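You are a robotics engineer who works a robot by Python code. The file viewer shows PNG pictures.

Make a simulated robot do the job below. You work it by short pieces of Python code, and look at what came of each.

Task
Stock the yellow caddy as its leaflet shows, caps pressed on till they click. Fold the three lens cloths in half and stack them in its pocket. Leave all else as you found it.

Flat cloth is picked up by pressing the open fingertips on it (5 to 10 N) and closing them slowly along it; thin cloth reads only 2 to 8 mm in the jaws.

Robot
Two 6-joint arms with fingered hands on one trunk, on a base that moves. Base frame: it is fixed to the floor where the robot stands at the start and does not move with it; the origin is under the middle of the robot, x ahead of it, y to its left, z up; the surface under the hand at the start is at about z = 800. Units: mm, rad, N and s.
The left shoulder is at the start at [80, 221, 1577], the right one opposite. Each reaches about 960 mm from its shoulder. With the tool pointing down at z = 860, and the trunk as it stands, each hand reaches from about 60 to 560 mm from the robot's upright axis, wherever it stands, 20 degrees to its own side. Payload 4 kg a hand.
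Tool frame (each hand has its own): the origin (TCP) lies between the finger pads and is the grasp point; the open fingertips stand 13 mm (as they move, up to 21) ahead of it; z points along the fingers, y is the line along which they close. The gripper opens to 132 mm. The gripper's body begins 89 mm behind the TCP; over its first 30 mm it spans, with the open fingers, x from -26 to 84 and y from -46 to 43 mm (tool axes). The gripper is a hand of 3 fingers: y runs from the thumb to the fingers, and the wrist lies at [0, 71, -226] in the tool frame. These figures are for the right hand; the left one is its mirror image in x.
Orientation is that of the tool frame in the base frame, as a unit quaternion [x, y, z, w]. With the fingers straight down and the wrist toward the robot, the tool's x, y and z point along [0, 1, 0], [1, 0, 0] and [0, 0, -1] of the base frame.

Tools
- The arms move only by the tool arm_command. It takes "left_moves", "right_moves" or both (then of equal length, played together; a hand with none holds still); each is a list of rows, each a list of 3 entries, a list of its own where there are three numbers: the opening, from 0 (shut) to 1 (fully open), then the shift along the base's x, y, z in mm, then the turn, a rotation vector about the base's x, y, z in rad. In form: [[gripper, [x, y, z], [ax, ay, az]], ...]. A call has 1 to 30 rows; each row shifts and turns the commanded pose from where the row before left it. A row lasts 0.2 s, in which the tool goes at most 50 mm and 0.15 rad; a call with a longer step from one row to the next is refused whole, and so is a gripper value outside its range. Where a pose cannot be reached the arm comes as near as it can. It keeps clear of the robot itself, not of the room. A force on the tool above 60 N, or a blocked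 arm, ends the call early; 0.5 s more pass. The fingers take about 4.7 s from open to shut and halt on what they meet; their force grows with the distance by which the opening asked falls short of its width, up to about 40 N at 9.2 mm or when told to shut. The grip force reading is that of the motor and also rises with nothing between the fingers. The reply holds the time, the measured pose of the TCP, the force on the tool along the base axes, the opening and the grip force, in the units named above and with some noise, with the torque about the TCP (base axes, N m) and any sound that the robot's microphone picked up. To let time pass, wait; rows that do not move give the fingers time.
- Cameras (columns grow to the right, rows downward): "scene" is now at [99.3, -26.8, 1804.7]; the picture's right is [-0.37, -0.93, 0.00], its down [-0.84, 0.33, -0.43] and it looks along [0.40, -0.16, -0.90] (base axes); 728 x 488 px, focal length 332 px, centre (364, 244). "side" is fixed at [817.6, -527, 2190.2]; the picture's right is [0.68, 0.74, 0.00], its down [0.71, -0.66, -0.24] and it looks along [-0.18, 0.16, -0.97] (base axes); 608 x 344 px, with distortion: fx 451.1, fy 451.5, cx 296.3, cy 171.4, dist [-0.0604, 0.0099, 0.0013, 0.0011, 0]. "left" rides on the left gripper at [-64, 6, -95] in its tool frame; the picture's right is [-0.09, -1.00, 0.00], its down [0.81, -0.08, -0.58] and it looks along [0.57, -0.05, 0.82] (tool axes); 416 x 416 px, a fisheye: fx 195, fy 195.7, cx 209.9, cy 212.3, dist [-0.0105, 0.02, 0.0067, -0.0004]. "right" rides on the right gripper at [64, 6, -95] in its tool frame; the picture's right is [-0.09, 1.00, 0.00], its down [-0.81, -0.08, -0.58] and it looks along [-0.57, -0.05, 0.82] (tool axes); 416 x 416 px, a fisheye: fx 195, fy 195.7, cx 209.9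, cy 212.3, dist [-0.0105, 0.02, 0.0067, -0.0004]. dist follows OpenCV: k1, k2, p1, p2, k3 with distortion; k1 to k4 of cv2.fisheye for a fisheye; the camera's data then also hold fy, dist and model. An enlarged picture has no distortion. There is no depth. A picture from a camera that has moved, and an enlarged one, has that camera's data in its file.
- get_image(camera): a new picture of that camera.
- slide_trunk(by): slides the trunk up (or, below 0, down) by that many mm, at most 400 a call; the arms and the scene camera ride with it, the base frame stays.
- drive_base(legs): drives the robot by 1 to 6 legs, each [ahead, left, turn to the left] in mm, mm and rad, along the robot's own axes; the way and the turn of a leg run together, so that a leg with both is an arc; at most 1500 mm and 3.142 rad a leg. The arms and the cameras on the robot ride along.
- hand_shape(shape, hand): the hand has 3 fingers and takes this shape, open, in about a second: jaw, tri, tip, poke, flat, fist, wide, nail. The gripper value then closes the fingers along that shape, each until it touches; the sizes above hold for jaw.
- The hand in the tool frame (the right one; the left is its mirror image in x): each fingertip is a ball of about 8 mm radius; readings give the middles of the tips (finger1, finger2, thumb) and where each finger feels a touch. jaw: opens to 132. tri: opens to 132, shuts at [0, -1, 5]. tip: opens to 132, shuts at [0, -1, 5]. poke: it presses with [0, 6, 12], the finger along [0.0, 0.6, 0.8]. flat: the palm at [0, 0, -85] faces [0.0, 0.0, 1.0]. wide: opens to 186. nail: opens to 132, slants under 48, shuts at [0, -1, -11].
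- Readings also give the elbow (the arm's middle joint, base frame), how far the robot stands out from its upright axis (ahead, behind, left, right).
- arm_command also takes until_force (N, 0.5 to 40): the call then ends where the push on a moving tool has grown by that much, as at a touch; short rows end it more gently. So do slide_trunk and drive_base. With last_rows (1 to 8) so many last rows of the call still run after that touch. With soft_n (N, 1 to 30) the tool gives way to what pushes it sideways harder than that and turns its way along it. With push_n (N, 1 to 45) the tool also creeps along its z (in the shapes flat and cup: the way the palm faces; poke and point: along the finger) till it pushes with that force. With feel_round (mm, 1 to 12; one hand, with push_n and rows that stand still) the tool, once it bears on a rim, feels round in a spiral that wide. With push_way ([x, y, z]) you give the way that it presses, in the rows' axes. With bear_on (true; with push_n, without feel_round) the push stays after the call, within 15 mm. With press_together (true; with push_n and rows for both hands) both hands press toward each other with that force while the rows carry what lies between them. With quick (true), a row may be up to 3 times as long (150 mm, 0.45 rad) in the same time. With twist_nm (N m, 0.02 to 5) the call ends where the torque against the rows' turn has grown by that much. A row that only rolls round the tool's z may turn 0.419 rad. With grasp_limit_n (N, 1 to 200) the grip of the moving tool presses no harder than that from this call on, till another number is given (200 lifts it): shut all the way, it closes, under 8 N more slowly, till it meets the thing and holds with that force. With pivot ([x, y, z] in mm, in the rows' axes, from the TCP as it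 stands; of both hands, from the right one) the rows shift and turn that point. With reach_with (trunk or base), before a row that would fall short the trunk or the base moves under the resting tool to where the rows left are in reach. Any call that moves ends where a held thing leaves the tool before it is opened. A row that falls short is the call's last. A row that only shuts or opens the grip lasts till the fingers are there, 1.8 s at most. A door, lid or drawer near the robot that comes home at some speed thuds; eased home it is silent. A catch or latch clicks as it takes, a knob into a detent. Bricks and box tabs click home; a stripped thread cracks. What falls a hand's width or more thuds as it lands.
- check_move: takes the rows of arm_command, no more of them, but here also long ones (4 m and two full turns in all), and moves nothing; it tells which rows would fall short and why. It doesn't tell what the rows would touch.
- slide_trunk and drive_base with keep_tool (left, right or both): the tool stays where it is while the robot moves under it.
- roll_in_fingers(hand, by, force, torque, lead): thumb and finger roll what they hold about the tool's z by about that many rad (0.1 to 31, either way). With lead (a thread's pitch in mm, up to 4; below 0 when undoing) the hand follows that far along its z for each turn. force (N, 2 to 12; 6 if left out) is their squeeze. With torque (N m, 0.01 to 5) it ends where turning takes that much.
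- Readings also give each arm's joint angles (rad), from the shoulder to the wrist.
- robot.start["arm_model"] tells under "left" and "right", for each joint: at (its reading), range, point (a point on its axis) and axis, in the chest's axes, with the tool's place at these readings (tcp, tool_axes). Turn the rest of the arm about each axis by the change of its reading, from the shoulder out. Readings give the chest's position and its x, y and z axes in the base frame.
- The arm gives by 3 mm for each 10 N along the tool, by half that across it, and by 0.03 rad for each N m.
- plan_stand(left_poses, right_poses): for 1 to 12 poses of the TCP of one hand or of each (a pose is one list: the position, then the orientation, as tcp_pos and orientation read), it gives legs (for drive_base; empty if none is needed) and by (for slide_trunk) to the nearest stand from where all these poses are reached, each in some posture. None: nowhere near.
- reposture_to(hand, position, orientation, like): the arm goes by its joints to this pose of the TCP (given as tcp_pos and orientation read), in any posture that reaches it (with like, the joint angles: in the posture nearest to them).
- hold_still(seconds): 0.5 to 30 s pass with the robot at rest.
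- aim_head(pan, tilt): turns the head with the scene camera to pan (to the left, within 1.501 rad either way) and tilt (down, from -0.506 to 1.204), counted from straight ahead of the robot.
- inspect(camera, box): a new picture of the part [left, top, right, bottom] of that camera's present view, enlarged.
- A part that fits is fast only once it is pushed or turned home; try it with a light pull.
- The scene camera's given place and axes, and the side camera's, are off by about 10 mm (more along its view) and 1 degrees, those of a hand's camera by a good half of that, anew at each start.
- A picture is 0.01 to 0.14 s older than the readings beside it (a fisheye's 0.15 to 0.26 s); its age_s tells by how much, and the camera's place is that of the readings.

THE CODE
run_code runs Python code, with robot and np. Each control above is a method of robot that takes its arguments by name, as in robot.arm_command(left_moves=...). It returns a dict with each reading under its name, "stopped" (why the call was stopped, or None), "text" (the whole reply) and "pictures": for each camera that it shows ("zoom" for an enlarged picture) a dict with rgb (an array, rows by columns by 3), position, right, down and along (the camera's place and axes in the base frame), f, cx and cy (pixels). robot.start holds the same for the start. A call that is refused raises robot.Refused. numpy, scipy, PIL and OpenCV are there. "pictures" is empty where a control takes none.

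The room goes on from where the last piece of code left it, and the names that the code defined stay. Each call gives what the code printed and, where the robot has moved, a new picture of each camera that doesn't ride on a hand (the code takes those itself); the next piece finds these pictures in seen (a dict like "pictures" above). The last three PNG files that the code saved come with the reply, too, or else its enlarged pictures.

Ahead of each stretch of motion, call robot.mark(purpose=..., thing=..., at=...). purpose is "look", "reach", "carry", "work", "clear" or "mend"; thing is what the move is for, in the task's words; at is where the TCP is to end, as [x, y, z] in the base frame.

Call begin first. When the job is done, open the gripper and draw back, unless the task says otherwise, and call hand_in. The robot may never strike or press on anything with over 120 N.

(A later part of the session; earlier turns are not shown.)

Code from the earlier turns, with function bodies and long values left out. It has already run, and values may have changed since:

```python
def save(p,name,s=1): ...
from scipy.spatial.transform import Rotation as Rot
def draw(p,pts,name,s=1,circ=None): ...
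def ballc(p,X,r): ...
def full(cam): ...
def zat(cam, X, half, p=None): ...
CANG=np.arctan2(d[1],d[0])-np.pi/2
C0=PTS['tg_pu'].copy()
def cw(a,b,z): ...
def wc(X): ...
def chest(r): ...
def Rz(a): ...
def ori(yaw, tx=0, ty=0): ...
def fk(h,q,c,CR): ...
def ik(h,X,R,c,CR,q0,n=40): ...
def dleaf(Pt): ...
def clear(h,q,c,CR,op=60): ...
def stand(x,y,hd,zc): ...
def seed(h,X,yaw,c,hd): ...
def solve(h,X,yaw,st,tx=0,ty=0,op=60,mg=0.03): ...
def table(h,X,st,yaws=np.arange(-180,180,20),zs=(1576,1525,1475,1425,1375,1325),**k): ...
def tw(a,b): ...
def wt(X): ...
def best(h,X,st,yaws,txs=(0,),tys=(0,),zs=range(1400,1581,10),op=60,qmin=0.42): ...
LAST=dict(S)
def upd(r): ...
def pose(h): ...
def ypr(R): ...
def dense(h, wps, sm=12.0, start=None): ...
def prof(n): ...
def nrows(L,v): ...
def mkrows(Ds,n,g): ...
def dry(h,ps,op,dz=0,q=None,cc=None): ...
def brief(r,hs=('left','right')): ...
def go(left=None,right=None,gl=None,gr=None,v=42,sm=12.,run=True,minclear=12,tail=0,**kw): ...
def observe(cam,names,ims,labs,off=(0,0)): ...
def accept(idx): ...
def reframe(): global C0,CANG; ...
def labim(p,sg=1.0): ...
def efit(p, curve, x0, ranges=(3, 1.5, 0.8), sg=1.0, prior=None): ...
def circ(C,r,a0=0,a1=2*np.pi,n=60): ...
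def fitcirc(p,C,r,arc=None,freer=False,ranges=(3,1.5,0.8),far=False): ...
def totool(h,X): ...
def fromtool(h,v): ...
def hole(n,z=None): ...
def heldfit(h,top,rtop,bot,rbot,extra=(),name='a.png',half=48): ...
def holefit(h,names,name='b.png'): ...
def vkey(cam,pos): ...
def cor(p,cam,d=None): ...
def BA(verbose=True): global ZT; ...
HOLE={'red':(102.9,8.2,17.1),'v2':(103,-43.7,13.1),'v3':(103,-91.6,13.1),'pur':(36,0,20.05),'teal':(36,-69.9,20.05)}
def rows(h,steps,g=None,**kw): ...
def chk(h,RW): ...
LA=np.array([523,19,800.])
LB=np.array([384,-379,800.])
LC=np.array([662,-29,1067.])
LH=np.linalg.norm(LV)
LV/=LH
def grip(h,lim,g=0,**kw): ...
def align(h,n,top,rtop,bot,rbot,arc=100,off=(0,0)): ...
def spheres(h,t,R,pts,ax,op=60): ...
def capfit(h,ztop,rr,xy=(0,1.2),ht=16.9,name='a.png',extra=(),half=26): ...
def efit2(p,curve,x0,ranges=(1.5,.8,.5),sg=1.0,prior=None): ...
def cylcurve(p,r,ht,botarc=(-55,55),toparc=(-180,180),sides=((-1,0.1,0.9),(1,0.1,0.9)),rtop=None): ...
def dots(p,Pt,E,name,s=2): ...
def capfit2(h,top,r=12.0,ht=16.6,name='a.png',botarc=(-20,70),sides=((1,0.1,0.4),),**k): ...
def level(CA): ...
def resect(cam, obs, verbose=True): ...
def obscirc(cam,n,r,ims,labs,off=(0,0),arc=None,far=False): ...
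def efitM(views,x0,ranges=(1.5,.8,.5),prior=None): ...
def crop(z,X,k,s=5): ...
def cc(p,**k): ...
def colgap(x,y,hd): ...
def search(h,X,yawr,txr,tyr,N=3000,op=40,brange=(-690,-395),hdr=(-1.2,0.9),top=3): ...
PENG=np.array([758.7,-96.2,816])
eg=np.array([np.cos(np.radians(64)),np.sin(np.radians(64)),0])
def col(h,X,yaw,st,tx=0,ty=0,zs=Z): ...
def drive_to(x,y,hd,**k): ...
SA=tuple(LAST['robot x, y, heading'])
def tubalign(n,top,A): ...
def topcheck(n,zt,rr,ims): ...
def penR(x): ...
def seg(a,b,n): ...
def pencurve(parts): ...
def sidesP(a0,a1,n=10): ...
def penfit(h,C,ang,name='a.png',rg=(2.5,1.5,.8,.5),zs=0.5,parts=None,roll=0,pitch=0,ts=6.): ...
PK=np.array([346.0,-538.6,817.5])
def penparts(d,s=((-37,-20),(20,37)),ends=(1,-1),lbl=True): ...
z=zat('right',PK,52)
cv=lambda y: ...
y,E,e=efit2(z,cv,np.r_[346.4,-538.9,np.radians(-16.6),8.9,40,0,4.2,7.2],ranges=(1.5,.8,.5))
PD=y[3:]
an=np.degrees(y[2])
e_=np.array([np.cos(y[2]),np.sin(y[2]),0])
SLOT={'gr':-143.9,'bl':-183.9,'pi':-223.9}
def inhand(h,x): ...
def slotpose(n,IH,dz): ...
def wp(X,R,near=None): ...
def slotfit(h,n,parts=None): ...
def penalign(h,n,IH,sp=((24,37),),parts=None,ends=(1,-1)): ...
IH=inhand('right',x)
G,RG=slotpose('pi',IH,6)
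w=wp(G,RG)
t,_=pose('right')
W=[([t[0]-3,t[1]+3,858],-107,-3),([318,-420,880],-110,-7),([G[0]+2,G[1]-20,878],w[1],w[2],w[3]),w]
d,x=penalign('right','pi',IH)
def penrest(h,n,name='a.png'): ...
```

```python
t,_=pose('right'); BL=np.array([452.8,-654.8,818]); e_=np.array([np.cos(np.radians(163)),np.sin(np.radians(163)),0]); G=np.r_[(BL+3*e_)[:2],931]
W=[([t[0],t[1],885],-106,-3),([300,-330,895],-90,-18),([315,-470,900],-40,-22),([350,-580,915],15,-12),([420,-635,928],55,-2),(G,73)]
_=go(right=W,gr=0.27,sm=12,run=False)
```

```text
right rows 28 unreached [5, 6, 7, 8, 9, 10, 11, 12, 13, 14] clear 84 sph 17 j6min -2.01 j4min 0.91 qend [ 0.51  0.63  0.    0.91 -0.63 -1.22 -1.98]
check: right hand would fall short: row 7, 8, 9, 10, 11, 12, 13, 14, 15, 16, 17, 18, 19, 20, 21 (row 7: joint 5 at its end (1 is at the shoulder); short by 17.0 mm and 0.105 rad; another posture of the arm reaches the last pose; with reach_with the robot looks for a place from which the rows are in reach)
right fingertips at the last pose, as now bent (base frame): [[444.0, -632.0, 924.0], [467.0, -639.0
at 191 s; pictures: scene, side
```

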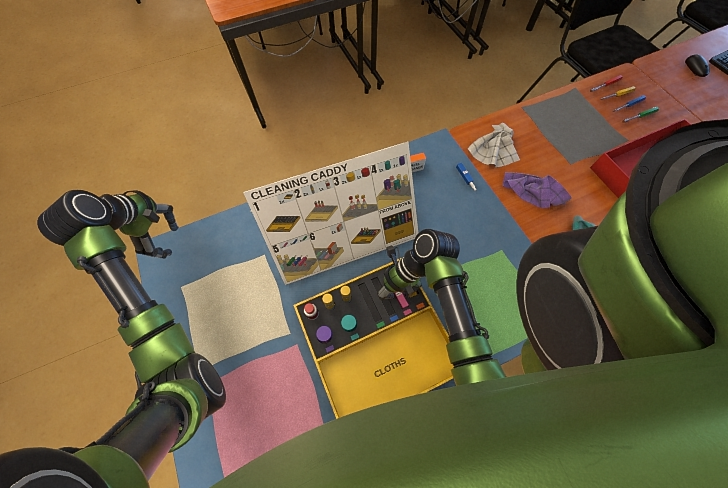

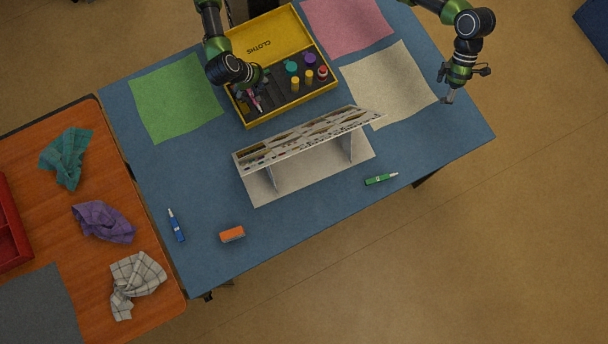

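```python
def autolean(h,W,dz=0,lim=-1.92,start=None):
    # adds, at each inner waypoint, the lean that keeps the wrist pitch off its stop
    c,CRr=chest(LAST); c=c+[0,0,dz]; hd=LAST['robot x, y, heading'][2]; out=[]
    for i,w in enumerate(W):
        w=(list(w)+[0,0])[:4]
        if i<len(W)-1:
            for k in range(30):
                X=np.array(w[0],float); q,ok=ik(h,X,ori(*np.radians(w[1:])),c,CRr,seed(h,X,np.radians(w[1]),c,hd))
                if ok and q[5]>lim: break
                w[2]-=2
        out.append(tuple(w))
    print([(round(w[1]),round(w[2])) for w in out]); return out
W=autolean('right',[([t[0],t[1],885],-106,-3),([298,-320,890],-108),([310,-430,888],-102),([325,-510,885],-80),([340,-560,885],-52),([355,-595,890],-22),([375,-615,902],10),([415,-638,920],45),(G,73)])
_=go(right=W,gr=0.27,sm=12,run=False)
```

```text
[(-106, -3), (-108, -10), (-102, -22), (-80, -28), (-52, -26), (-22, -18), (10, 0), (45, 0), (73, 0)]
right rows 32 unreached [] clear 63 sph 13 j6min -1.94 j4min 0.83 qend [ 0.51  0.63  0.    0.91 -0.63 -1.22 -1.98]
at 191 s; pictures: none, as the robot has not moved
```

```python
robot.mark(purpose='reach',thing='blue pen',at=[G[0],G[1],818])
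RW=go(right=W,gr=0.27,sm=12,v=44.5,run=False); print(max(np.linalg.norm(r_[2]) for r_ in RW['right']))
c=robot.check_move(right_moves=RW['right'][:30])['text']; print(c[:200])
if c.startswith('every'):
    r=go(right=W,gr=lambda u:0.19 if u<0.08 else 0.27,sm=12,v=44.5)
    r=upd(robot.slide_trunk(by=-80)); brief(r)
    x=penfit('right',BL,163,parts=penparts(PD),zs=1)
```

```text
right rows 31 unreached [] clear 63 sph 13 j6min -1.94 j4min 0.83 qend [ 0.51  0.63  0.    0.91 -0.63 -1.22 -1.98]
0.14484789285398852
every row is in reach
right fingertips at the last pose, as now bent (base frame): [[442.0, -631.0, 924.0], [465.0, -639.0, 924.0], [440.0, -674.0, 926.0]]
right rows 31 unreached [] clear 63 sph 13 j6min -1.94 j4min 0.83 qend [ 0.51  0.63  0.    0.91 -0.63 -1.22 -1.98]
right [ 449.5 -654.8  930.4] ypr [72.8 -0.3  0.1] F [-0.5, -0.5, 0.3] T [0.07, -0.08, 0.0] w 33.8 gf 0.0 q [0.52, 0.61, 0.0, 0.96, -0.62, -1.24, -1.99]
t 199.3 chest [65.1, 80.0, 1480.5] base [59.3, 80.4, -0.312] ["right joints allow a turn about the tool's z of: [0.698, -0.698]"]
left [713.6 170.3 928.4] ypr [ 1.298e+02  5.000e-01 -1.000e-01] F [-0.1, 0.0, 0.0] T [-0.01, -0.02, 0.0] w 45.6 gf 0.0 q [0.23, 0.26, 0.0, 1.74, 0.48, -1.47, 2.43]
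right [ 449.6 -654.7  851.2] ypr [72.8 -0.3  0.1] F [0.3, -0.6, 0.7] T [0.12, 0.03, -0.01] w 33.8 gf 0.1 q [0.52, 0.61, 0.0, 0.96, -0.62, -1.25, -2.0]
t 200.7 chest [65.3, 80.0, 1400.3] base [59.3, 80.4, -0.312] []
pen [ 453.  -654.7  816.2] yaw/roll/pitch [1.627e+02 1.000e-01 4.000e-01] tool [-3.3  0.8 35. ] 0.067
at 201 s; pictures: scene, side, a.png
```

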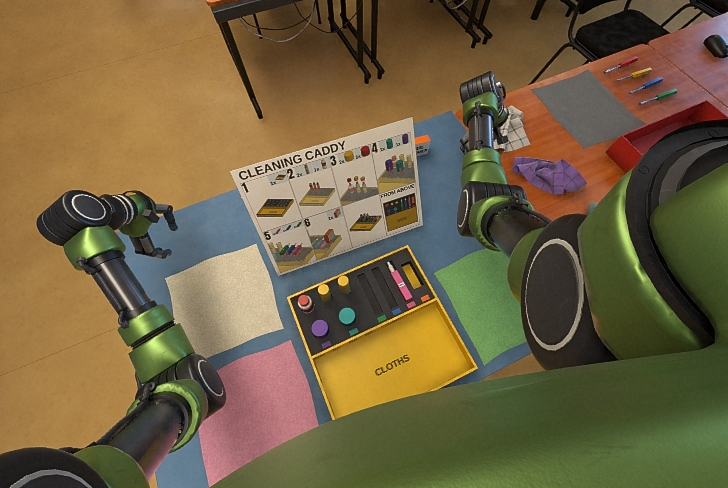

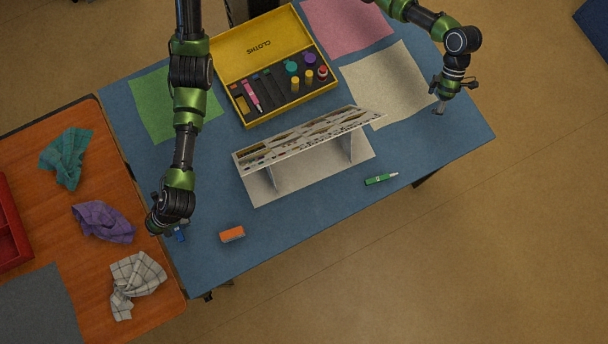

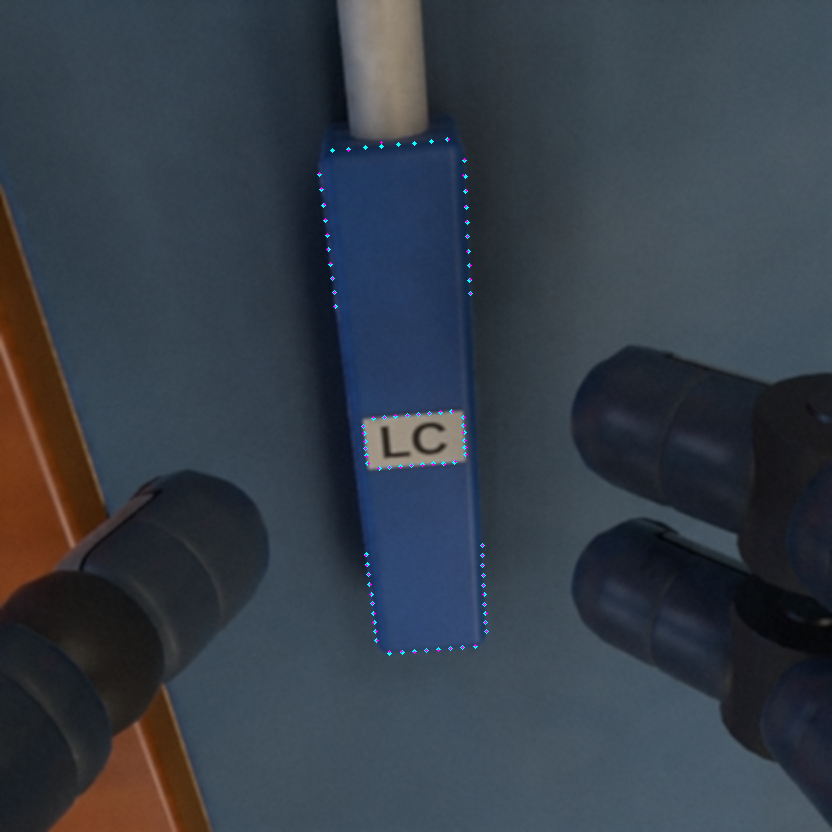

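```python
an=np.degrees(x[3]); e_=np.array([np.cos(x[3]),np.sin(x[3]),0]); G=np.r_[x[:2]+3*e_[:2],818.6]
r=go(right=[(G,an-90)],gr=0.23,v=14)
grip('right',8)
x=penfit('right',np.r_[x[:2],818],an,parts=penparts(PD,s=((24,37),)),ts=3)
IH=inhand('right',x); G,RG=slotpose('bl',IH,6); w=wp(G,RG); print(w); t,_=pose('right')
W=autolean('right',[([t[0]-2,t[1],858],70),([440,-640,868],40),([420,-620,870],10),([400,-595,872],-22),([375,-560,874],-52),([345,-510,876],-80),([315,-430,882],-104),([295,-320,886],-114),([G[0]+1,G[1]-35,882],-108),([G[0],G[1]-3,872],w[1],w[2],w[3]),w])
RW=go(right=W,sm=10,v=43,run=False); print(max(np.linalg.norm(r_[2]) for r_ in RW['right'])); print(robot.check_move(right_moves=RW['right'][:30])['text'][:300])
```

```text
right rows 4 unreached [] clear 94 sph 2 j6min -1.22 j4min 0.79 qend [ 0.51  0.65  0.    0.79 -0.66 -1.14 -1.9 ]
right [ 450.1 -654.1  817.9] ypr [72.8  0.3 -0.1] F [0.4, -0.2, 0.6] T [0.04, 0.08, 0.01] w 29.4 gf 0.0 q [0.51, 0.63, 0.0, 0.83, -0.66, -1.15, -1.91]
t 202.1 chest [64.8, 80.2, 1400.3] base [59.3, 80.4, -0.312] ["right joints allow a turn about the tool's z of: [0.524, -0.873]"]
right [ 450.2 -654.2  817.8] ypr [72.8  0.3 -0.1] F [0.4, 0.4, 0.0] T [-0.08, 0.06, 0.01] w 14.6 gf 8.0 q [0.51, 0.63, 0.0, 0.83, -0.66, -1.15, -1.91]
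t 203.5 chest [64.9, 80.2, 1400.3] base [59.3, 80.4, -0.312] ['left_mean force: [-0.07, -0.03, -0.07]', 'right_mean force: [0.1, 0.17, 0.53]', 'right_touch: [[11.5, 8.7, 5.3], [-11.4, 9.1, 4.6], [0.7, -9.3, 3.9]]', "right joints allow a turn about the tool's z of: [0.524, -0.873]"]
[[12.1, 16.0, 4.6], [-11.3, 14.7, 5.4], [0.4, -15.8, 3.2]]
pen [ 452.2 -654.2  819. ] yaw/roll/pitch [162.5   2.   -0.3] tool [-1.9  0.5 -1.2] 0.051
(array([ 299.37540248, -161.87489581,  855.36382769]), np.float64(-105.06938828009514), np.float64(-1.6732652229664284), np.float64(-0.35240332973567867))
[(70, 0), (40, 0), (10, 0), (-22, -32), (-52, -38), (-80, -38), (-104, -40), (-114, -36), (-108, -2), (-105, -2), (-105, -2)]
right rows 35 unreached [] clear 39 sph 13 j6min -1.98 j4min 0.79 qend [ 0.01 -0.41  0.    2.21  0.69 -1.79  1.67]
0.14122272054417812
every row is in reach
right fingertips at the last pose, as now bent (base frame): [[303.0, -279.0, 884.0], [281.0, -270.0, 884.0], [302.0, -247.0, 875.0]]
at 204 s; pictures: scene, side, a.png
```

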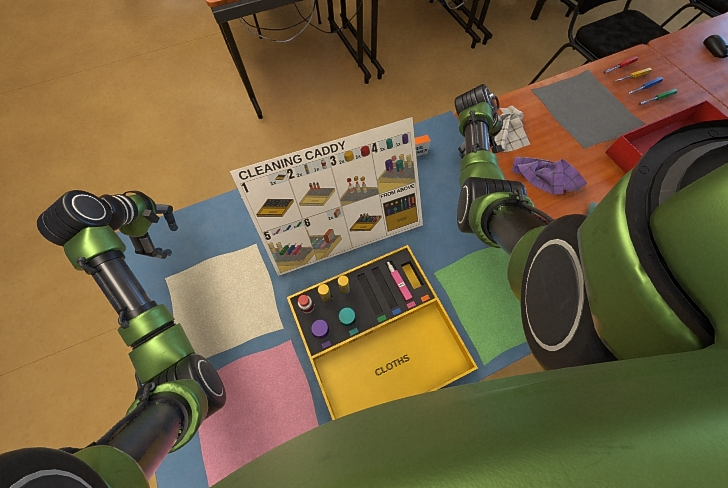

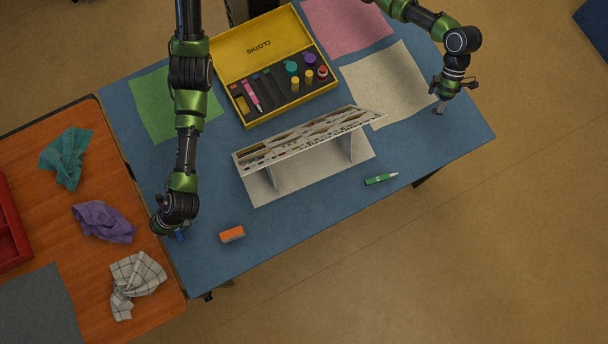

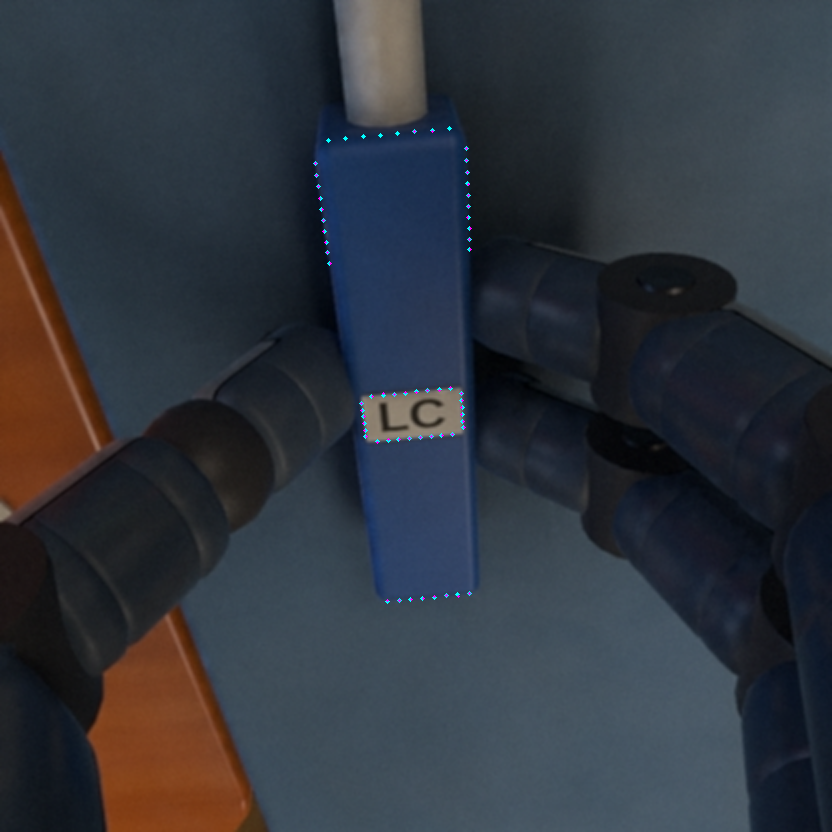

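```python
RW=go(right=W,sm=10,v=54,run=False); c=robot.check_move(right_moves=RW['right'])['text']
if c.startswith('every'):
    robot.mark(purpose='carry',thing='blue pen',at=[G[0],G[1],847])
    r=go(right=W,sm=10,v=43,tail=2)
    d,x=penalign('right','bl',IH)
```

```text
right rows 29 unreached [] clear 39 sph 13 j6min -1.98 j4min 0.79 qend [ 0.01 -0.41  0.    2.21  0.69 -1.79  1.67]
check: every row is in reach
right fingertips at the last pose, as now bent (base frame): [[307.0, -179.0, 851.0], [284.0, -173.0, 851.0], [304.0, -146.0, 851.0]]
right rows 35 unreached [] clear 39 sph 13 j6min -1.98 j4min 0.79 qend [ 0.01 -0.41  0.    2.21  0.69 -1.79  1.67]
right [ 299.5 -161.   855.6] ypr [-105.2   -1.8   -0.5] F [0.1, -1.1, 0.4] T [0.16, 0.01, 0.01] w 14.6 gf 7.7 q [0.0, -0.42, 0.0, 2.22, 0.68, -1.79, 1.68]
t 212.7 chest [63.5, 81.9, 1400.3] base [59.3, 80.4, -0.312] ['left_mean force: [-0.11, -0.02, -0.05]', 'right_mean force: [0.14, -0.83, 0.43]', 'right_touch: [[12.5, 8.5, 5.2], [-10.2, 8.7, 5.0], [-0.8, -9.7, 4.0]]', "right joints allow a turn about the tool's z of: [1.222, -0.349]"]
pen [ 297.3 -159.7  857. ] yaw/roll/pitch [-15.3  -0.3  -0.3] tool [-2.4 -0.6 -1.4] 0.048
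slot off [ 1.1 -0.8] 0.04 shift [ 1.2 -2.9 -6.6] turn -0.0
at 213 s; pictures: scene, side, b.png, a.png
```

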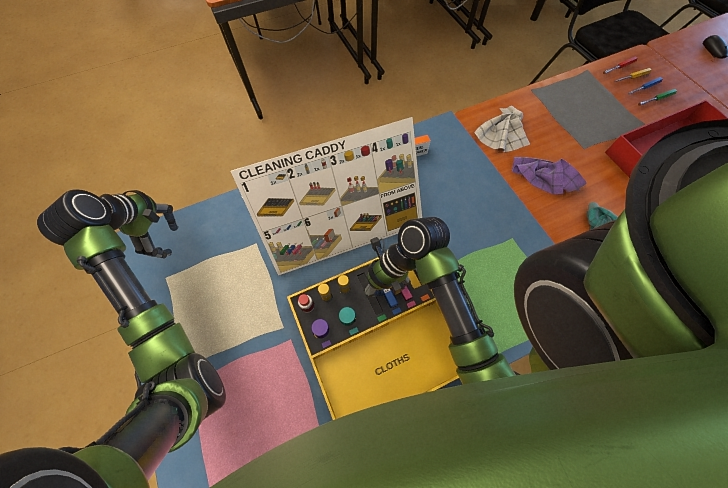

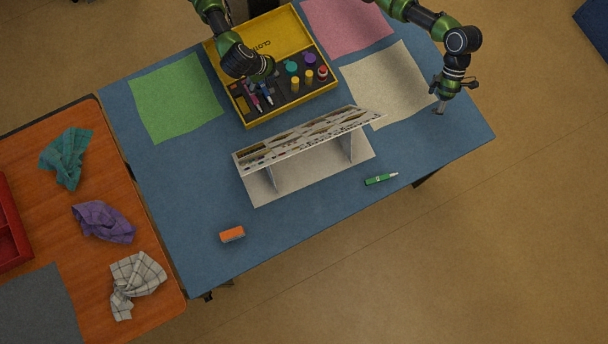

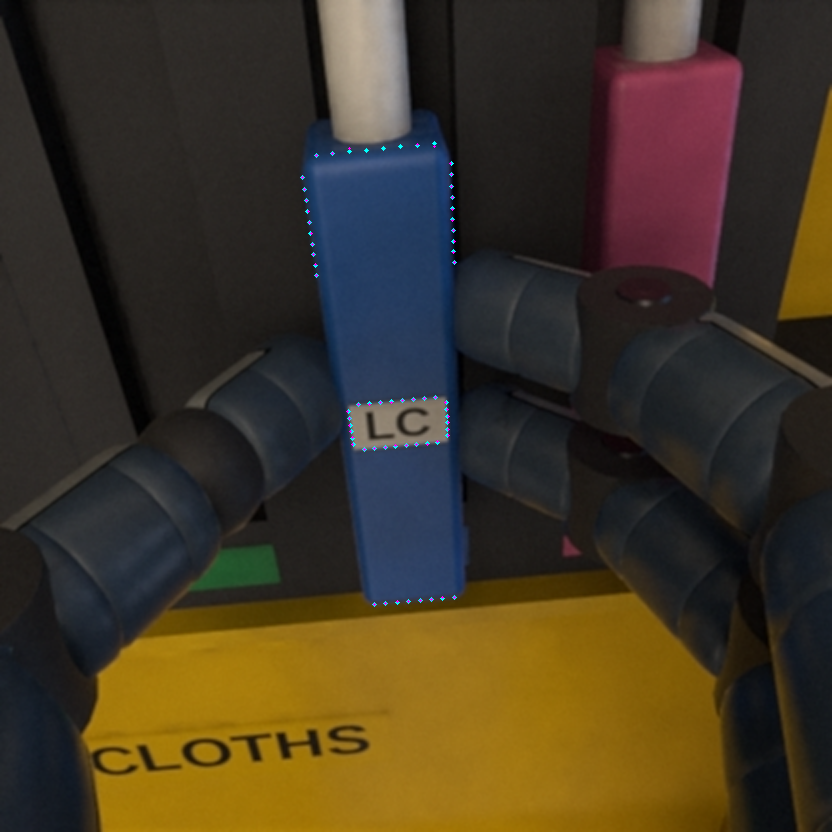

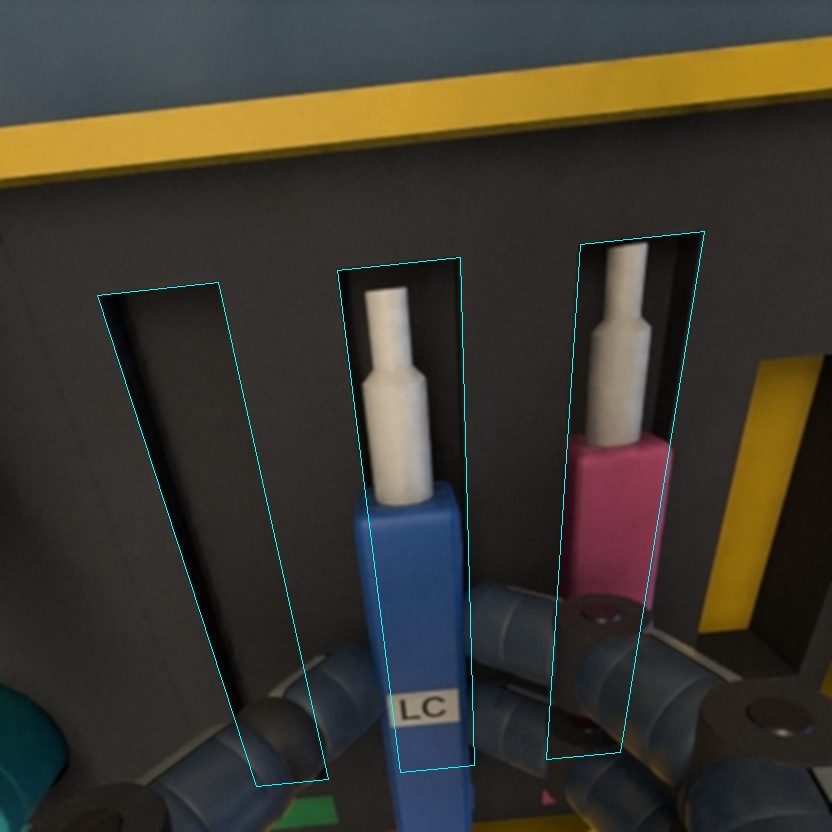

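```python
t0,_=pose('right'); tgt=t0+[0.6,-2.7,0]
r=rows('right',[(0.6,-2.7,-2),(0,0,-2)]); dd=tgt-pose('right')[0]; print(dd)
r=rows('right',[(dd[0]*.7,dd[1]*.7,-2),(0,0,-2.2)],until_force=3)
robot.mark(purpose='clear',thing='blue pen',at=[300,-164,880])
r=rows('right',[(0,0,0)],g=0.175)
penrest('right','bl')
```

```text
right [ 300.3 -163.8  851.6] ypr [-105.2   -1.8   -0.5] F [0.1, -0.2, 0.4] T [0.02, 0.01, 0.01] w 14.6 gf 8.1 q [0.01, -0.41, 0.0, 2.21, 0.68, -1.79, 1.66]
t 213.5 chest [63.5, 81.8, 1400.3] base [59.3, 80.4, -0.312] ['right_touch: [[11.7, 7.6, 4.8], [-11.2, 8.6, 4.5], [0.4, -9.8, 3.9]]', "right joints allow a turn about the tool's z of: [1.222, -0.349]"]
[-0.2  0.1  4. ]
right [ 300.1 -163.5  848.3] ypr [-105.2   -1.8   -0.5] F [-0.6, -0.8, 2.1] T [0.04, -0.08, 0.0] w 14.6 gf 8.1 q [0.01, -0.42, 0.0, 2.2, 0.68, -1.78, 1.66]
t 214.3 chest [63.4, 81.9, 1400.3] base [59.3, 80.4, -0.312] ['right_touch: [[11.6, 8.2, 5.8], [-11.1, 8.7, 4.8], [1.2, -10.5, 6.4]]', "right joints allow a turn about the tool's z of: [1.222, -0.349]"]
right [ 300.  -163.6  848.2] ypr [-105.2   -1.8   -0.5] F [-0.1, -1.0, 2.7] T [0.07, -0.09, -0.01] w 21.7 gf 0.1 q [0.01, -0.42, 0.0, 2.2, 0.68, -1.78, 1.66]
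t 215.3 chest [63.4, 81.9, 1400.3] base [59.3, 80.4, -0.312] ['left_mean force: [-0.12, -0.03, -0.04]', 'right_mean force: [-0.51, -0.97, 2.11]', 'right_touch: [-, -, [2.5, -20.6, 13.7]]', "right joints allow a turn about the tool's z of: [1.222, -0.349]"]
pen [ 297.4 -162.   842.4] yaw/roll/pitch [-15.3   0.6  -1. ] tool [-2.9 -1.   5.8] 0.066
in caddy [  53.6 -184.   842.4] -0.0
at 215 s; pictures: scene, side, a.png
```

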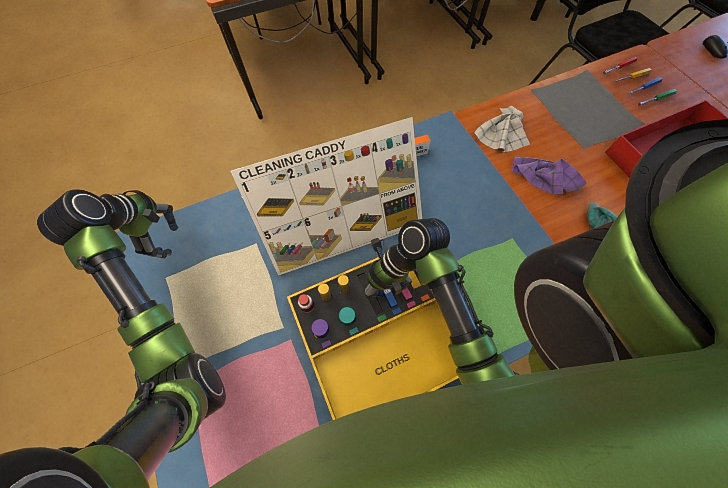

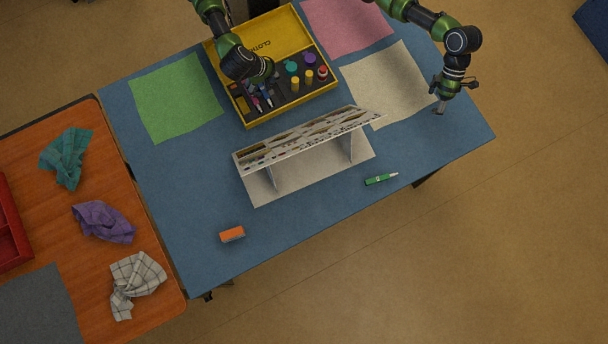

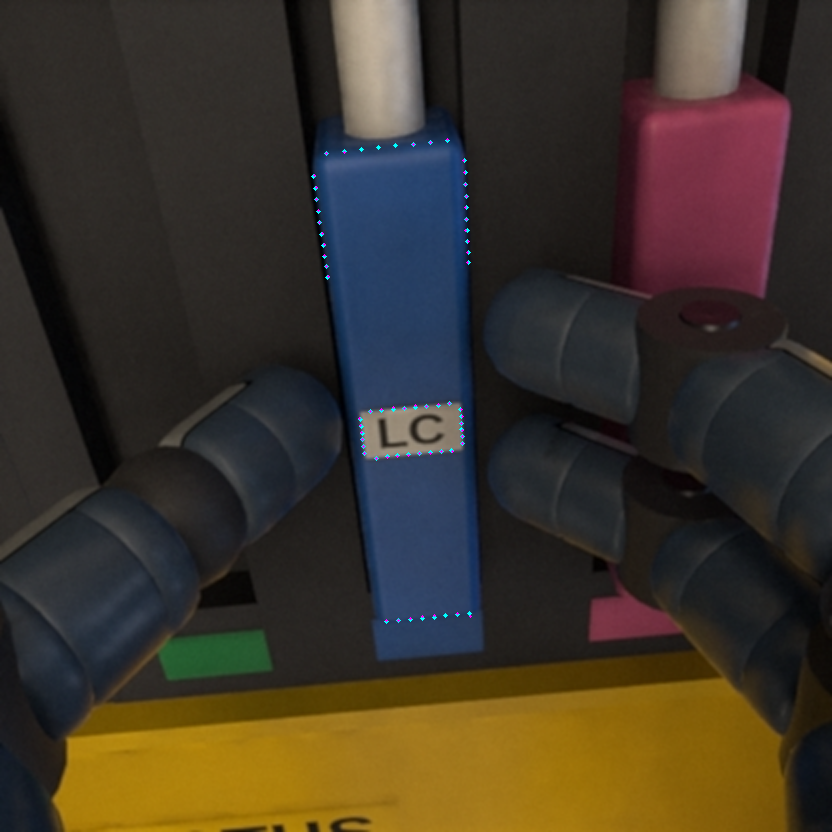

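```python
PENG=np.array([758.7,-96.2,818]); 
for yaw,ty,off in((134,12,22),(134,13,24),(128,12,22),(140,13,24),(144,14,24)): col('left',np.r_[(PENG+eg*off)[:2],817.5],yaw,SA,0,ty,zs=(1400,))
BX=np.array([582.0,-540.4,857])
for ty in(-10,0,10): col('right',np.r_[BX[:2],850],-203,SA,0,ty,zs=(1400,))
for ty in(-10,0,10): 
    for zz in(895,860): col('right',cw(68,-263,zz),-105,SA,0,ty,zs=(1400,1480,1576))
```

```text
left [768. -76. 818.] 134 [(24, [0.7, 0.6, -0.8, 2.6])]
left [769. -75. 818.] 134 [(29, [0.8, 0.6, -0.8, 2.6])]
left [768. -76. 818.] 128 [(29, [0.8, 0.5, -0.8, 2.4])]
left [769. -75. 818.] 140 [(23, [0.7, 0.7, -0.8, 2.7])]
left [769. -75. 818.] 144 [(23, [0.7, 0.7, -0.8, 2.8])]
right [ 582. -540.  850.] -203 [(53, [0.6, 1.0, -1.0, 2.7])]
right [ 582. -540.  850.] -203 [(20, [0.6, 1.0, -0.9, 2.8])]
right [ 582. -540.  850.] -203 [(-12, [0.5, 1.1, -0.9, 2.9])]
right [ 290. -242.  895.] -105 [None, None, (109, [-0.2, 1.6, -1.8, 1.3])]
right [ 290. -242.  860.] -105 [None, (92, [-0.2, 1.8, -1.9, 1.4]), (93, [-0.2, 1.5, -1.7, 1.3])]
right [ 290. -242.  895.] -105 [None, (130, [-0.3, 2.0, -1.9, 1.4]), (130, [-0.3, 1.7, -1.7, 1.2])]
right [ 290. -242.  860.] -105 [None, (113, [-0.3, 1.9, -1.8, 1.3]), (113, [-0.3, 1.6, -1.6, 1.1])]
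right [ 290. -242.  895.] -105 [None, (139, [-0.4, 2.1, -1.8, 1.2]), (139, [-0.4, 1.8, -1.6, 1.0])]
right [ 290. -242.  860.] -105 [(123, [-0.4, 2.2, -1.9, 1.3]), (123, [-0.4, 2.0, -1.7, 1.1]), (123, [-0.4, 1.7, -1.5, 0.9])]
at 215 s; pictures: none, as the robot has not moved
```

```python
RL=ori(np.radians(135),0,np.radians(14)); GL=np.r_[(PENG+eg*21-RL@[0,0,4.6])[:2],850]
RR=ori(np.radians(-203),0,np.radians(-6)); GRp=np.r_[(BX-RR@[0,0,4.6])[:2],888]; t,_=pose('right')
WL=[([775,60,900],133,0,10),([790,-30,872],135,0,14),([GL[0]+3,GL[1]+5,862],135,0,14),(GL,135,0,14)]
WR=autolean('right',[([t[0],t[1],884],-106,-3),([300,-300,890],-135),([330,-480,895],-160),([470,-610,900],-185),([570,-570,903],-200,0,-6),(GRp,-203,0,-6)])
RW=go(left=WL,right=WR,gl=0.32,gr=0.36,sm=10,run=False,tail=2)
```

```text
[(-106, -3), (-135, 0), (-160, 0), (-185, 0), (-200, 0), (-203, 0)]
left rows 20 unreached [] clear 29 sph 2 j6min -1.45 j4min 0.75 qend [-0.12  0.71  0.    0.75  0.52 -0.91  2.67]
right rows 20 unreached [] clear 47 sph 16 j6min -1.88 j4min 1.07 qend [ 0.4   0.59  0.    1.09  0.32 -1.05  2.79]
check: every row is in reach
left fingertips at the last pose, as now bent (base frame): [[754.0, -48.0, 841.0], [738.0, -64.0, 847.0], [791.0, -100.0, 846.0]]
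right fingertips at the last pose, as now bent (base frame): [[560.0, -544.0, 881.0], [570.0, -522.0, 883.0], [600.0, -548.0, 883.0]]
at 215 s; pictures: scene, side
```

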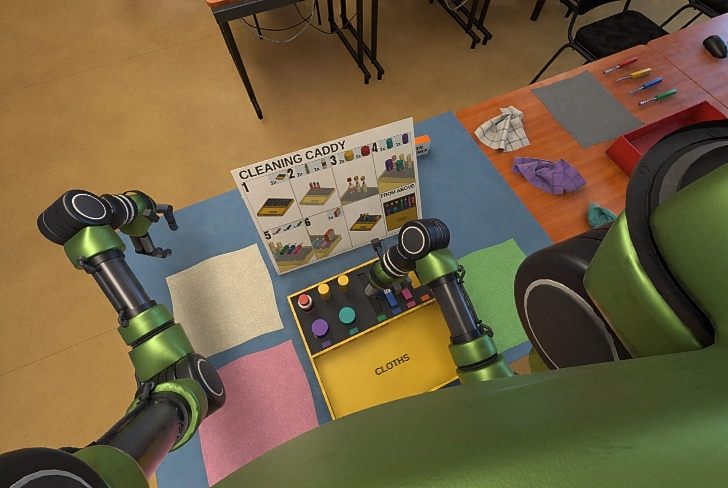

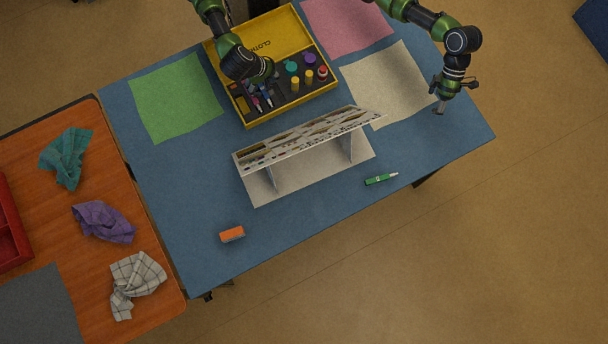

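```python
robot.mark(purpose='reach',thing='green pen',at=[GL[0],GL[1],818])
r=go(left=WL,right=WR,gl=0.32,gr=lambda u:0.175 if u<0.12 else 0.36,sm=10,tail=2)
c,CRr=chest(LAST); print(clear('left',LAST['left_joint angles'],c,CRr,42),clear('right',LAST['right_joint angles'],c,CRr,48))
x=penfit('left',PENG,64,parts=penparts(PD),zs=1)
Pt,rr=spheres('left',*fk('left',LAST['left_joint angles'],c,CRr),42); ol=[np.array([LA,LB,LB+LV*LH,LC,LA])]
z=zat('side',LC,110); draw(z,ol+[ballc(z,Pt[i],rr[i]) for i in (0,1,2,10)],'b.png',1.6)
z=zat('scene',LC,110); draw(z,ol+[ballc(z,Pt[i],rr[i]) for i in (0,1,2,10)],'c.png',1.3);
```

```text
left rows 20 unreached [] clear 29 sph 2 j6min -1.45 j4min 0.75 qend [-0.12  0.71  0.    0.75  0.52 -0.91  2.67]
right rows 20 unreached [] clear 47 sph 16 j6min -1.88 j4min 1.07 qend [ 0.4   0.59  0.    1.09  0.32 -1.05  2.79]
check: every row is in reach
left fingertips at the last pose, as now bent (base frame): [[754.0, -48.0, 841.0], [738.0, -64.0, 847.0], [791.0, -100.0, 846.0]]
right fingertips at the last pose, as now bent (base frame): [[560.0, -544.0, 881.0], [570.0, -522.0, 883.0], [600.0, -548.0, 883.0]]
left [769.  -77.5 849.8] ypr [134.7  -0.2  14. ] F [0.3, 0.2, -0.1] T [-0.05, 0.05, 0.0] w 42.2 gf 0.0 q [-0.12, 0.69, 0.0, 0.81, 0.52, -0.94, 2.69]
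right [ 581.1 -541.   887. ] ypr [157.4  -0.2  -6.1] F [0.5, -0.9, 0.4] T [0.12, 0.09, 0.03] w 47.7 gf 0.1 q [0.41, 0.57, 0.0, 1.14, 0.33, -1.08, 2.79]
t 220.6 chest [65.6, 79.5, 1400.3] base [59.3, 80.4, -0.312] ['left_mean force: [0.11, -0.07, -0.2]', 'right_mean force: [0.16, -0.66, 0.5]', "left joints allow a turn about the tool's z of: [0.524, -0.175]", "right joints allow a turn about the tool's z of: [0.175, -1.396]"]
(np.float64(28.01817385430722), 2) (np.float64(50.28188136967097), 2)
pen [758.4 -97.8 816.1] yaw/roll/pitch [64.  -0.3  0.3] tool [13.  -7.  37.9] 0.058
at 221 s; pictures: scene, side, a.png, b.png, c.png
```

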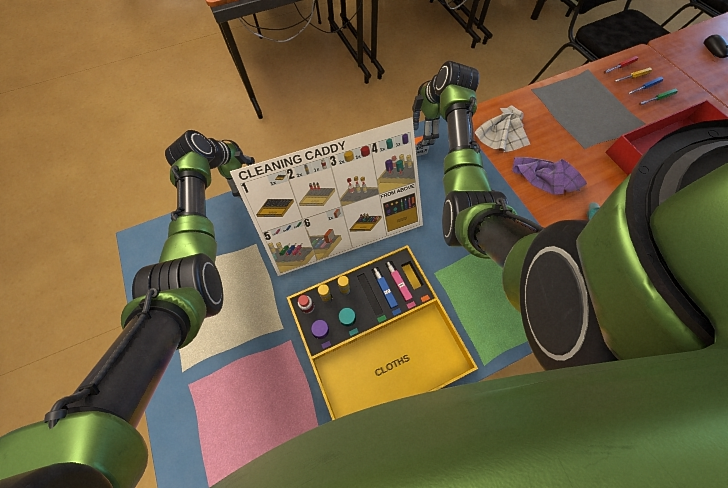

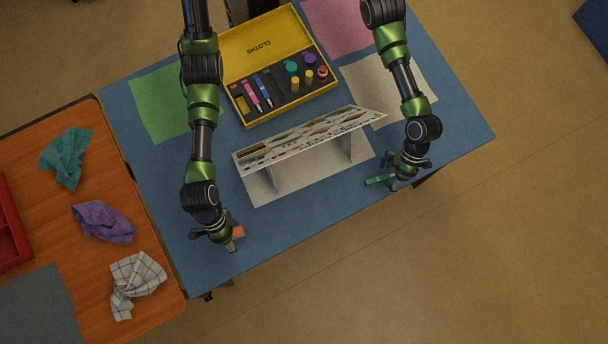

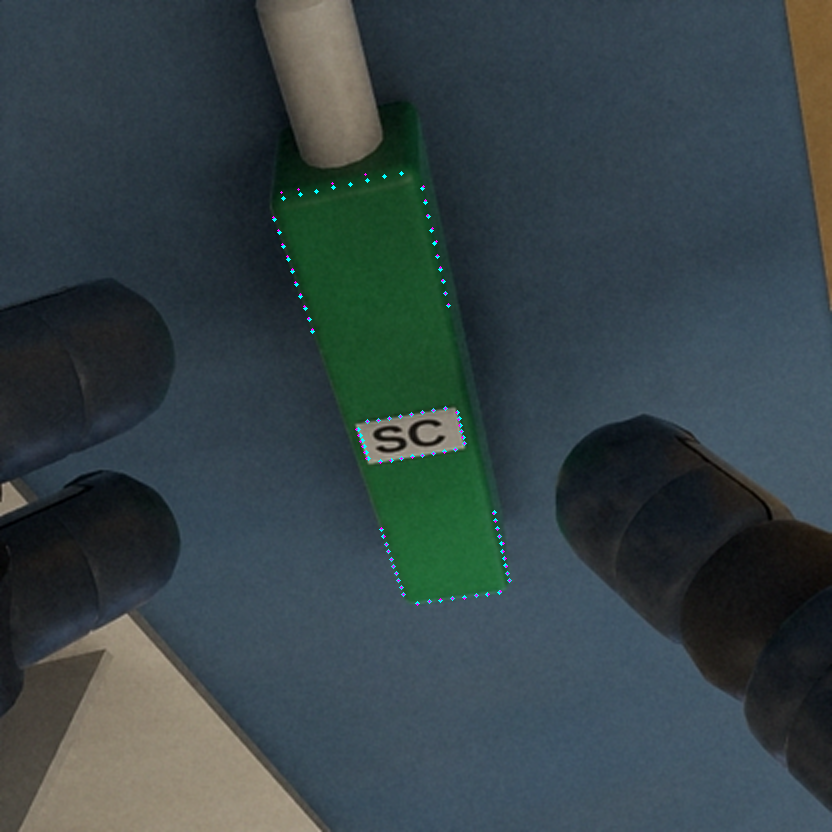

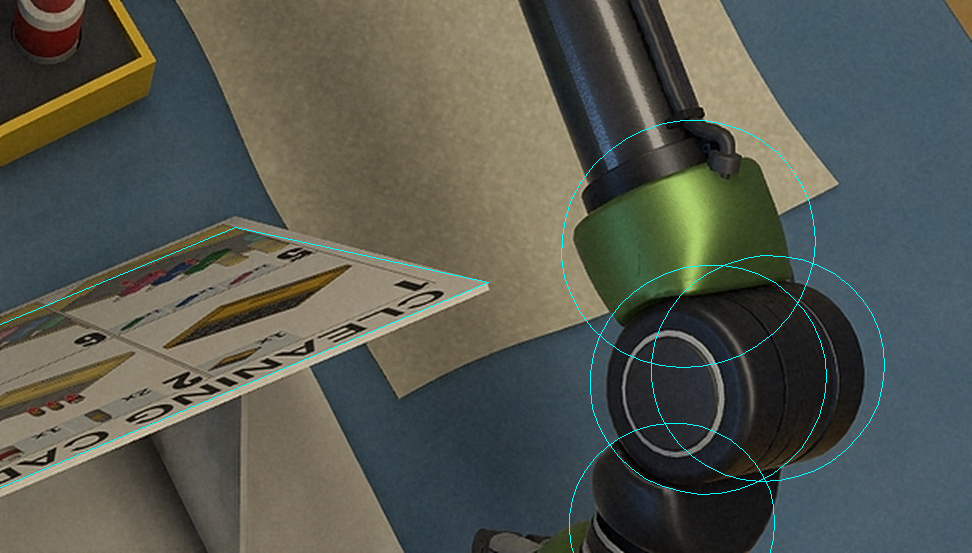

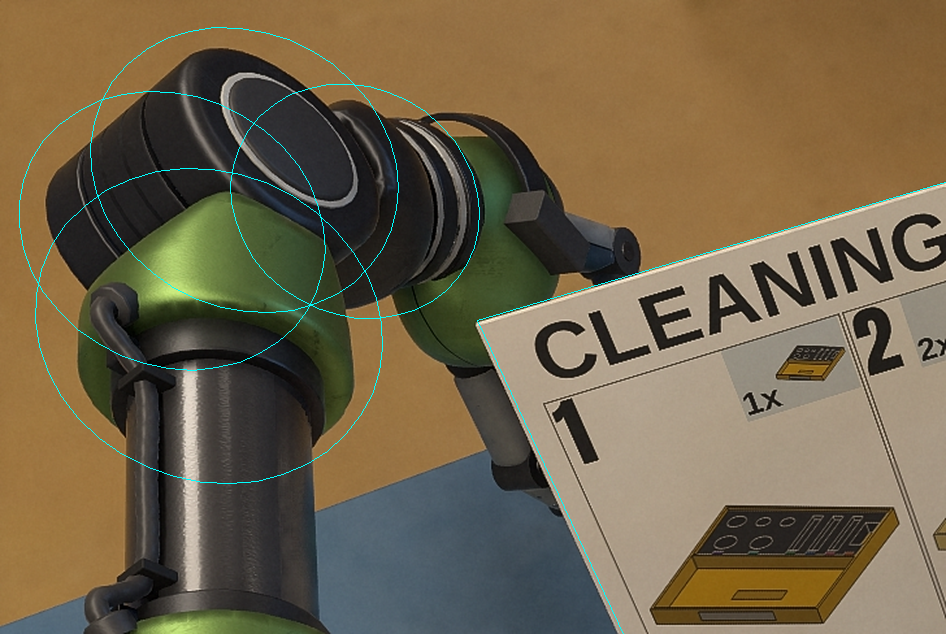

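```python
t,_=pose('left'); d=np.r_[GL[:2]+[0,-0.5],818.0]-t
r=rows('left',[d*f for f in (0.15,0.25,0.25,0.2,0.1,0.05)]+[(0,0,0)],g=0.29)
grip('left',8)
x=penfit('left',np.r_[(pose('left')[0]+RL@[0,0,4.6])[:2]-20*np.array([np.cos(np.radians(46)),np.sin(np.radians(46))]),818.5],46,parts=penparts(PD,s=((-37,-10),)),rg=(4,3,1.5,.8,.5),ts=3)
```

```text
left [768.3 -76.4 818.2] ypr [134.7  -0.3  13.9] F [0.1, -0.2, 0.4] T [0.03, 0.04, 0.01] w 37.2 gf 0.0 q [-0.12, 0.72, 0.0, 0.65, 0.57, -0.83, 2.6]
t 222.2 chest [65.6, 79.5, 1400.3] base [59.3, 80.4, -0.312] ['left_touch: [[-15.7, 26.5, 14.9], -, -]', "left joints allow a turn about the tool's z of: [0.349, -0.175]"]
left [768.4 -76.3 818.4] ypr [134.8  -0.2  14. ] F [0.1, 0.2, 0.8] T [0.01, 0.04, 0.02] w 13.6 gf 8.1 q [-0.12, 0.73, 0.0, 0.64, 0.57, -0.83, 2.6]
t 223.8 chest [65.5, 79.6, 1400.3] base [59.3, 80.4, -0.312] ['left_mean force: [-0.28, 0.33, 1.23]', 'left_touch: [[-13.1, 14.6, 7.3], [9.3, 9.3, 5.3], [1.2, -7.7, 4.7]]', 'right_mean force: [0.39, -0.89, 0.38]', "left joints allow a turn about the tool's z of: [0.349, -0.175]"]
[[-11.8, 19.0, 6.0], [12.3, 13.5, 5.8], [0.4, -14.7, 3.5]]
pen [753.8 -93.5 818.4] yaw/roll/pitch [56.6 -3.  -0.1] tool [21.8 -1.9  5.4] 0.047
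at 224 s; pictures: scene, side, a.png
```

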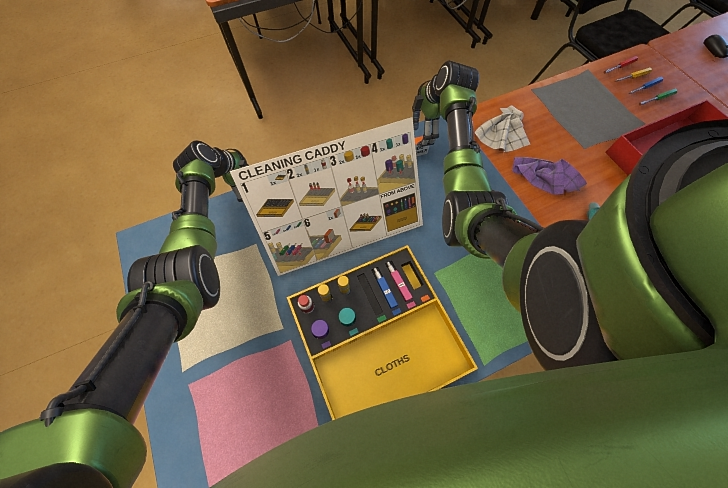

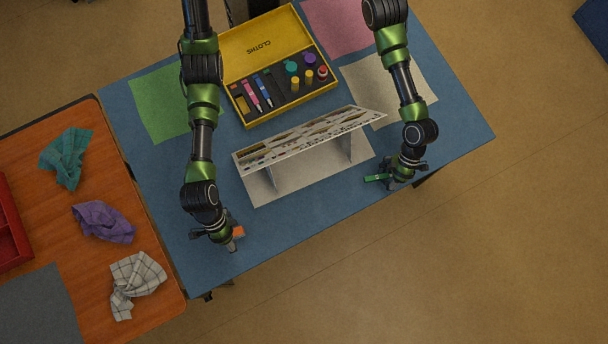

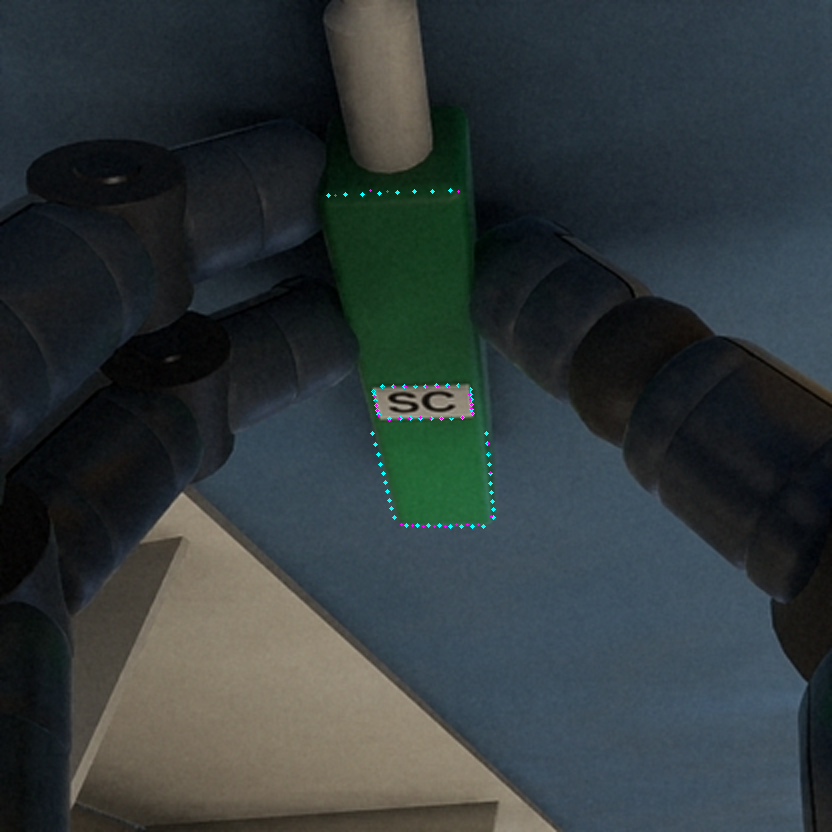

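```python
import inspect as _i
print(LAST.keys())
print(pose('left'),pose('right'))
print(SLOT)
```

```text
dict_keys(['stopped', 'text', 'time_s', 'left_tcp_pos', 'left_orientation', 'left_ft_force', 'left_wrist_torque', 'left_grip_width', 'left_grip_force', 'left_shape', 'left_fingertips', 'left_joint angles', 'left_elbow', 'right_tcp_pos', 'right_orientation', 'right_ft_force', 'right_wrist_torque', 'right_grip_width', 'right_grip_force', 'right_shape', 'right_fingertips', 'right_joint angles', 'right_elbow', 'trunk travel left (down, up)', 'robot x, y, heading', 'stands out', 'chest position', 'chest axes', 'head pan, tilt', 'pictures', 'arm_model', "left joints allow a turn about the tool's z of", "right joints allow a turn about the tool's z of", 'left_mean force', 'right_mean force', 'right_touch', 'stopped in row 11 (right hand)', 'a touch in row 11; it went on from row 13', 'stopped in row 9 (right hand)', 'heard', 'stopped in row 10 (right hand)', 'left_touch', 'stopped in row 9 (left hand)', 'stopped in row 11 (left hand)', 'stopped in row 4 (right hand)'])
(array([768.4, -76.3, 818.4]), array([[-0.68754214, -0.70519668, -0.17315731],
       [-0.68488022,  0.70900526, -0.1680792 ],
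       [ 0.24129834,  0.00303049, -0.97044625]])) (array([ 581. , -540.7,  887.2]), array([[-0.38264718, -0.92314906,  0.03710735],
       [-0.91781859,  0.38442267,  0.09913755],
       [-0.10578364,  0.00387689, -0.99438161]]))
{'gr': -143.9, 'bl': -183.9, 'pi': -223.9}
at 224 s; pictures: none, as the robot has not moved
```

```python
p=full('scene'); save(p['rgb'],'a.png') if False else None
```

```text
at 224 s; pictures: none, as the robot has not moved
```

```python
save(full('scene'),'a.png',1.5); save(full('side'),'b.png',1.8); save(full('left'),'c.png',1.6)
IH=inhand('left',x); G,RG=slotpose('gr',IH,6); w=wp(G,RG); print(w)
print(HOLE)
W=[((772,-68,850),135,0,14),((790,-25,872),135,0,14),((775,60,900),130,0,10),((620,150,925),110,0,8),((470,110,940),95,0,8),(G+[30,70,70],)+w[1:],(G+[0,0,30],)+w[1:]]
_=go(left=W,run=False)
```

```text
(array([ 328.84830769, -131.84597328,  856.41741144]), np.float64(62.91510547967543), np.float64(-3.0526635291956894), np.float64(14.716256750865478))
{'red': (102.9, 8.2, 17.1), 'v2': (103, -43.7, 13.1), 'v3': (103, -91.6, 13.1), 'pur': (36, 0, 20.05), 'teal': (36, -69.9, 20.05)}
left rows 23 unreached [] clear 32 sph 2 j6min -1.85 j4min 0.66 qend [-0.76  0.14  0.    1.76  0.66 -1.65  2.41]
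check: every row is in reach
left fingertips at the last pose, as now bent (base frame): [[347.0, -119.0, 878.0], [324.0, -113.0, 884.0], [322.0, -144.0, 882.0]]
at 224 s; pictures: scene, side, a.png, b.png, c.png
```

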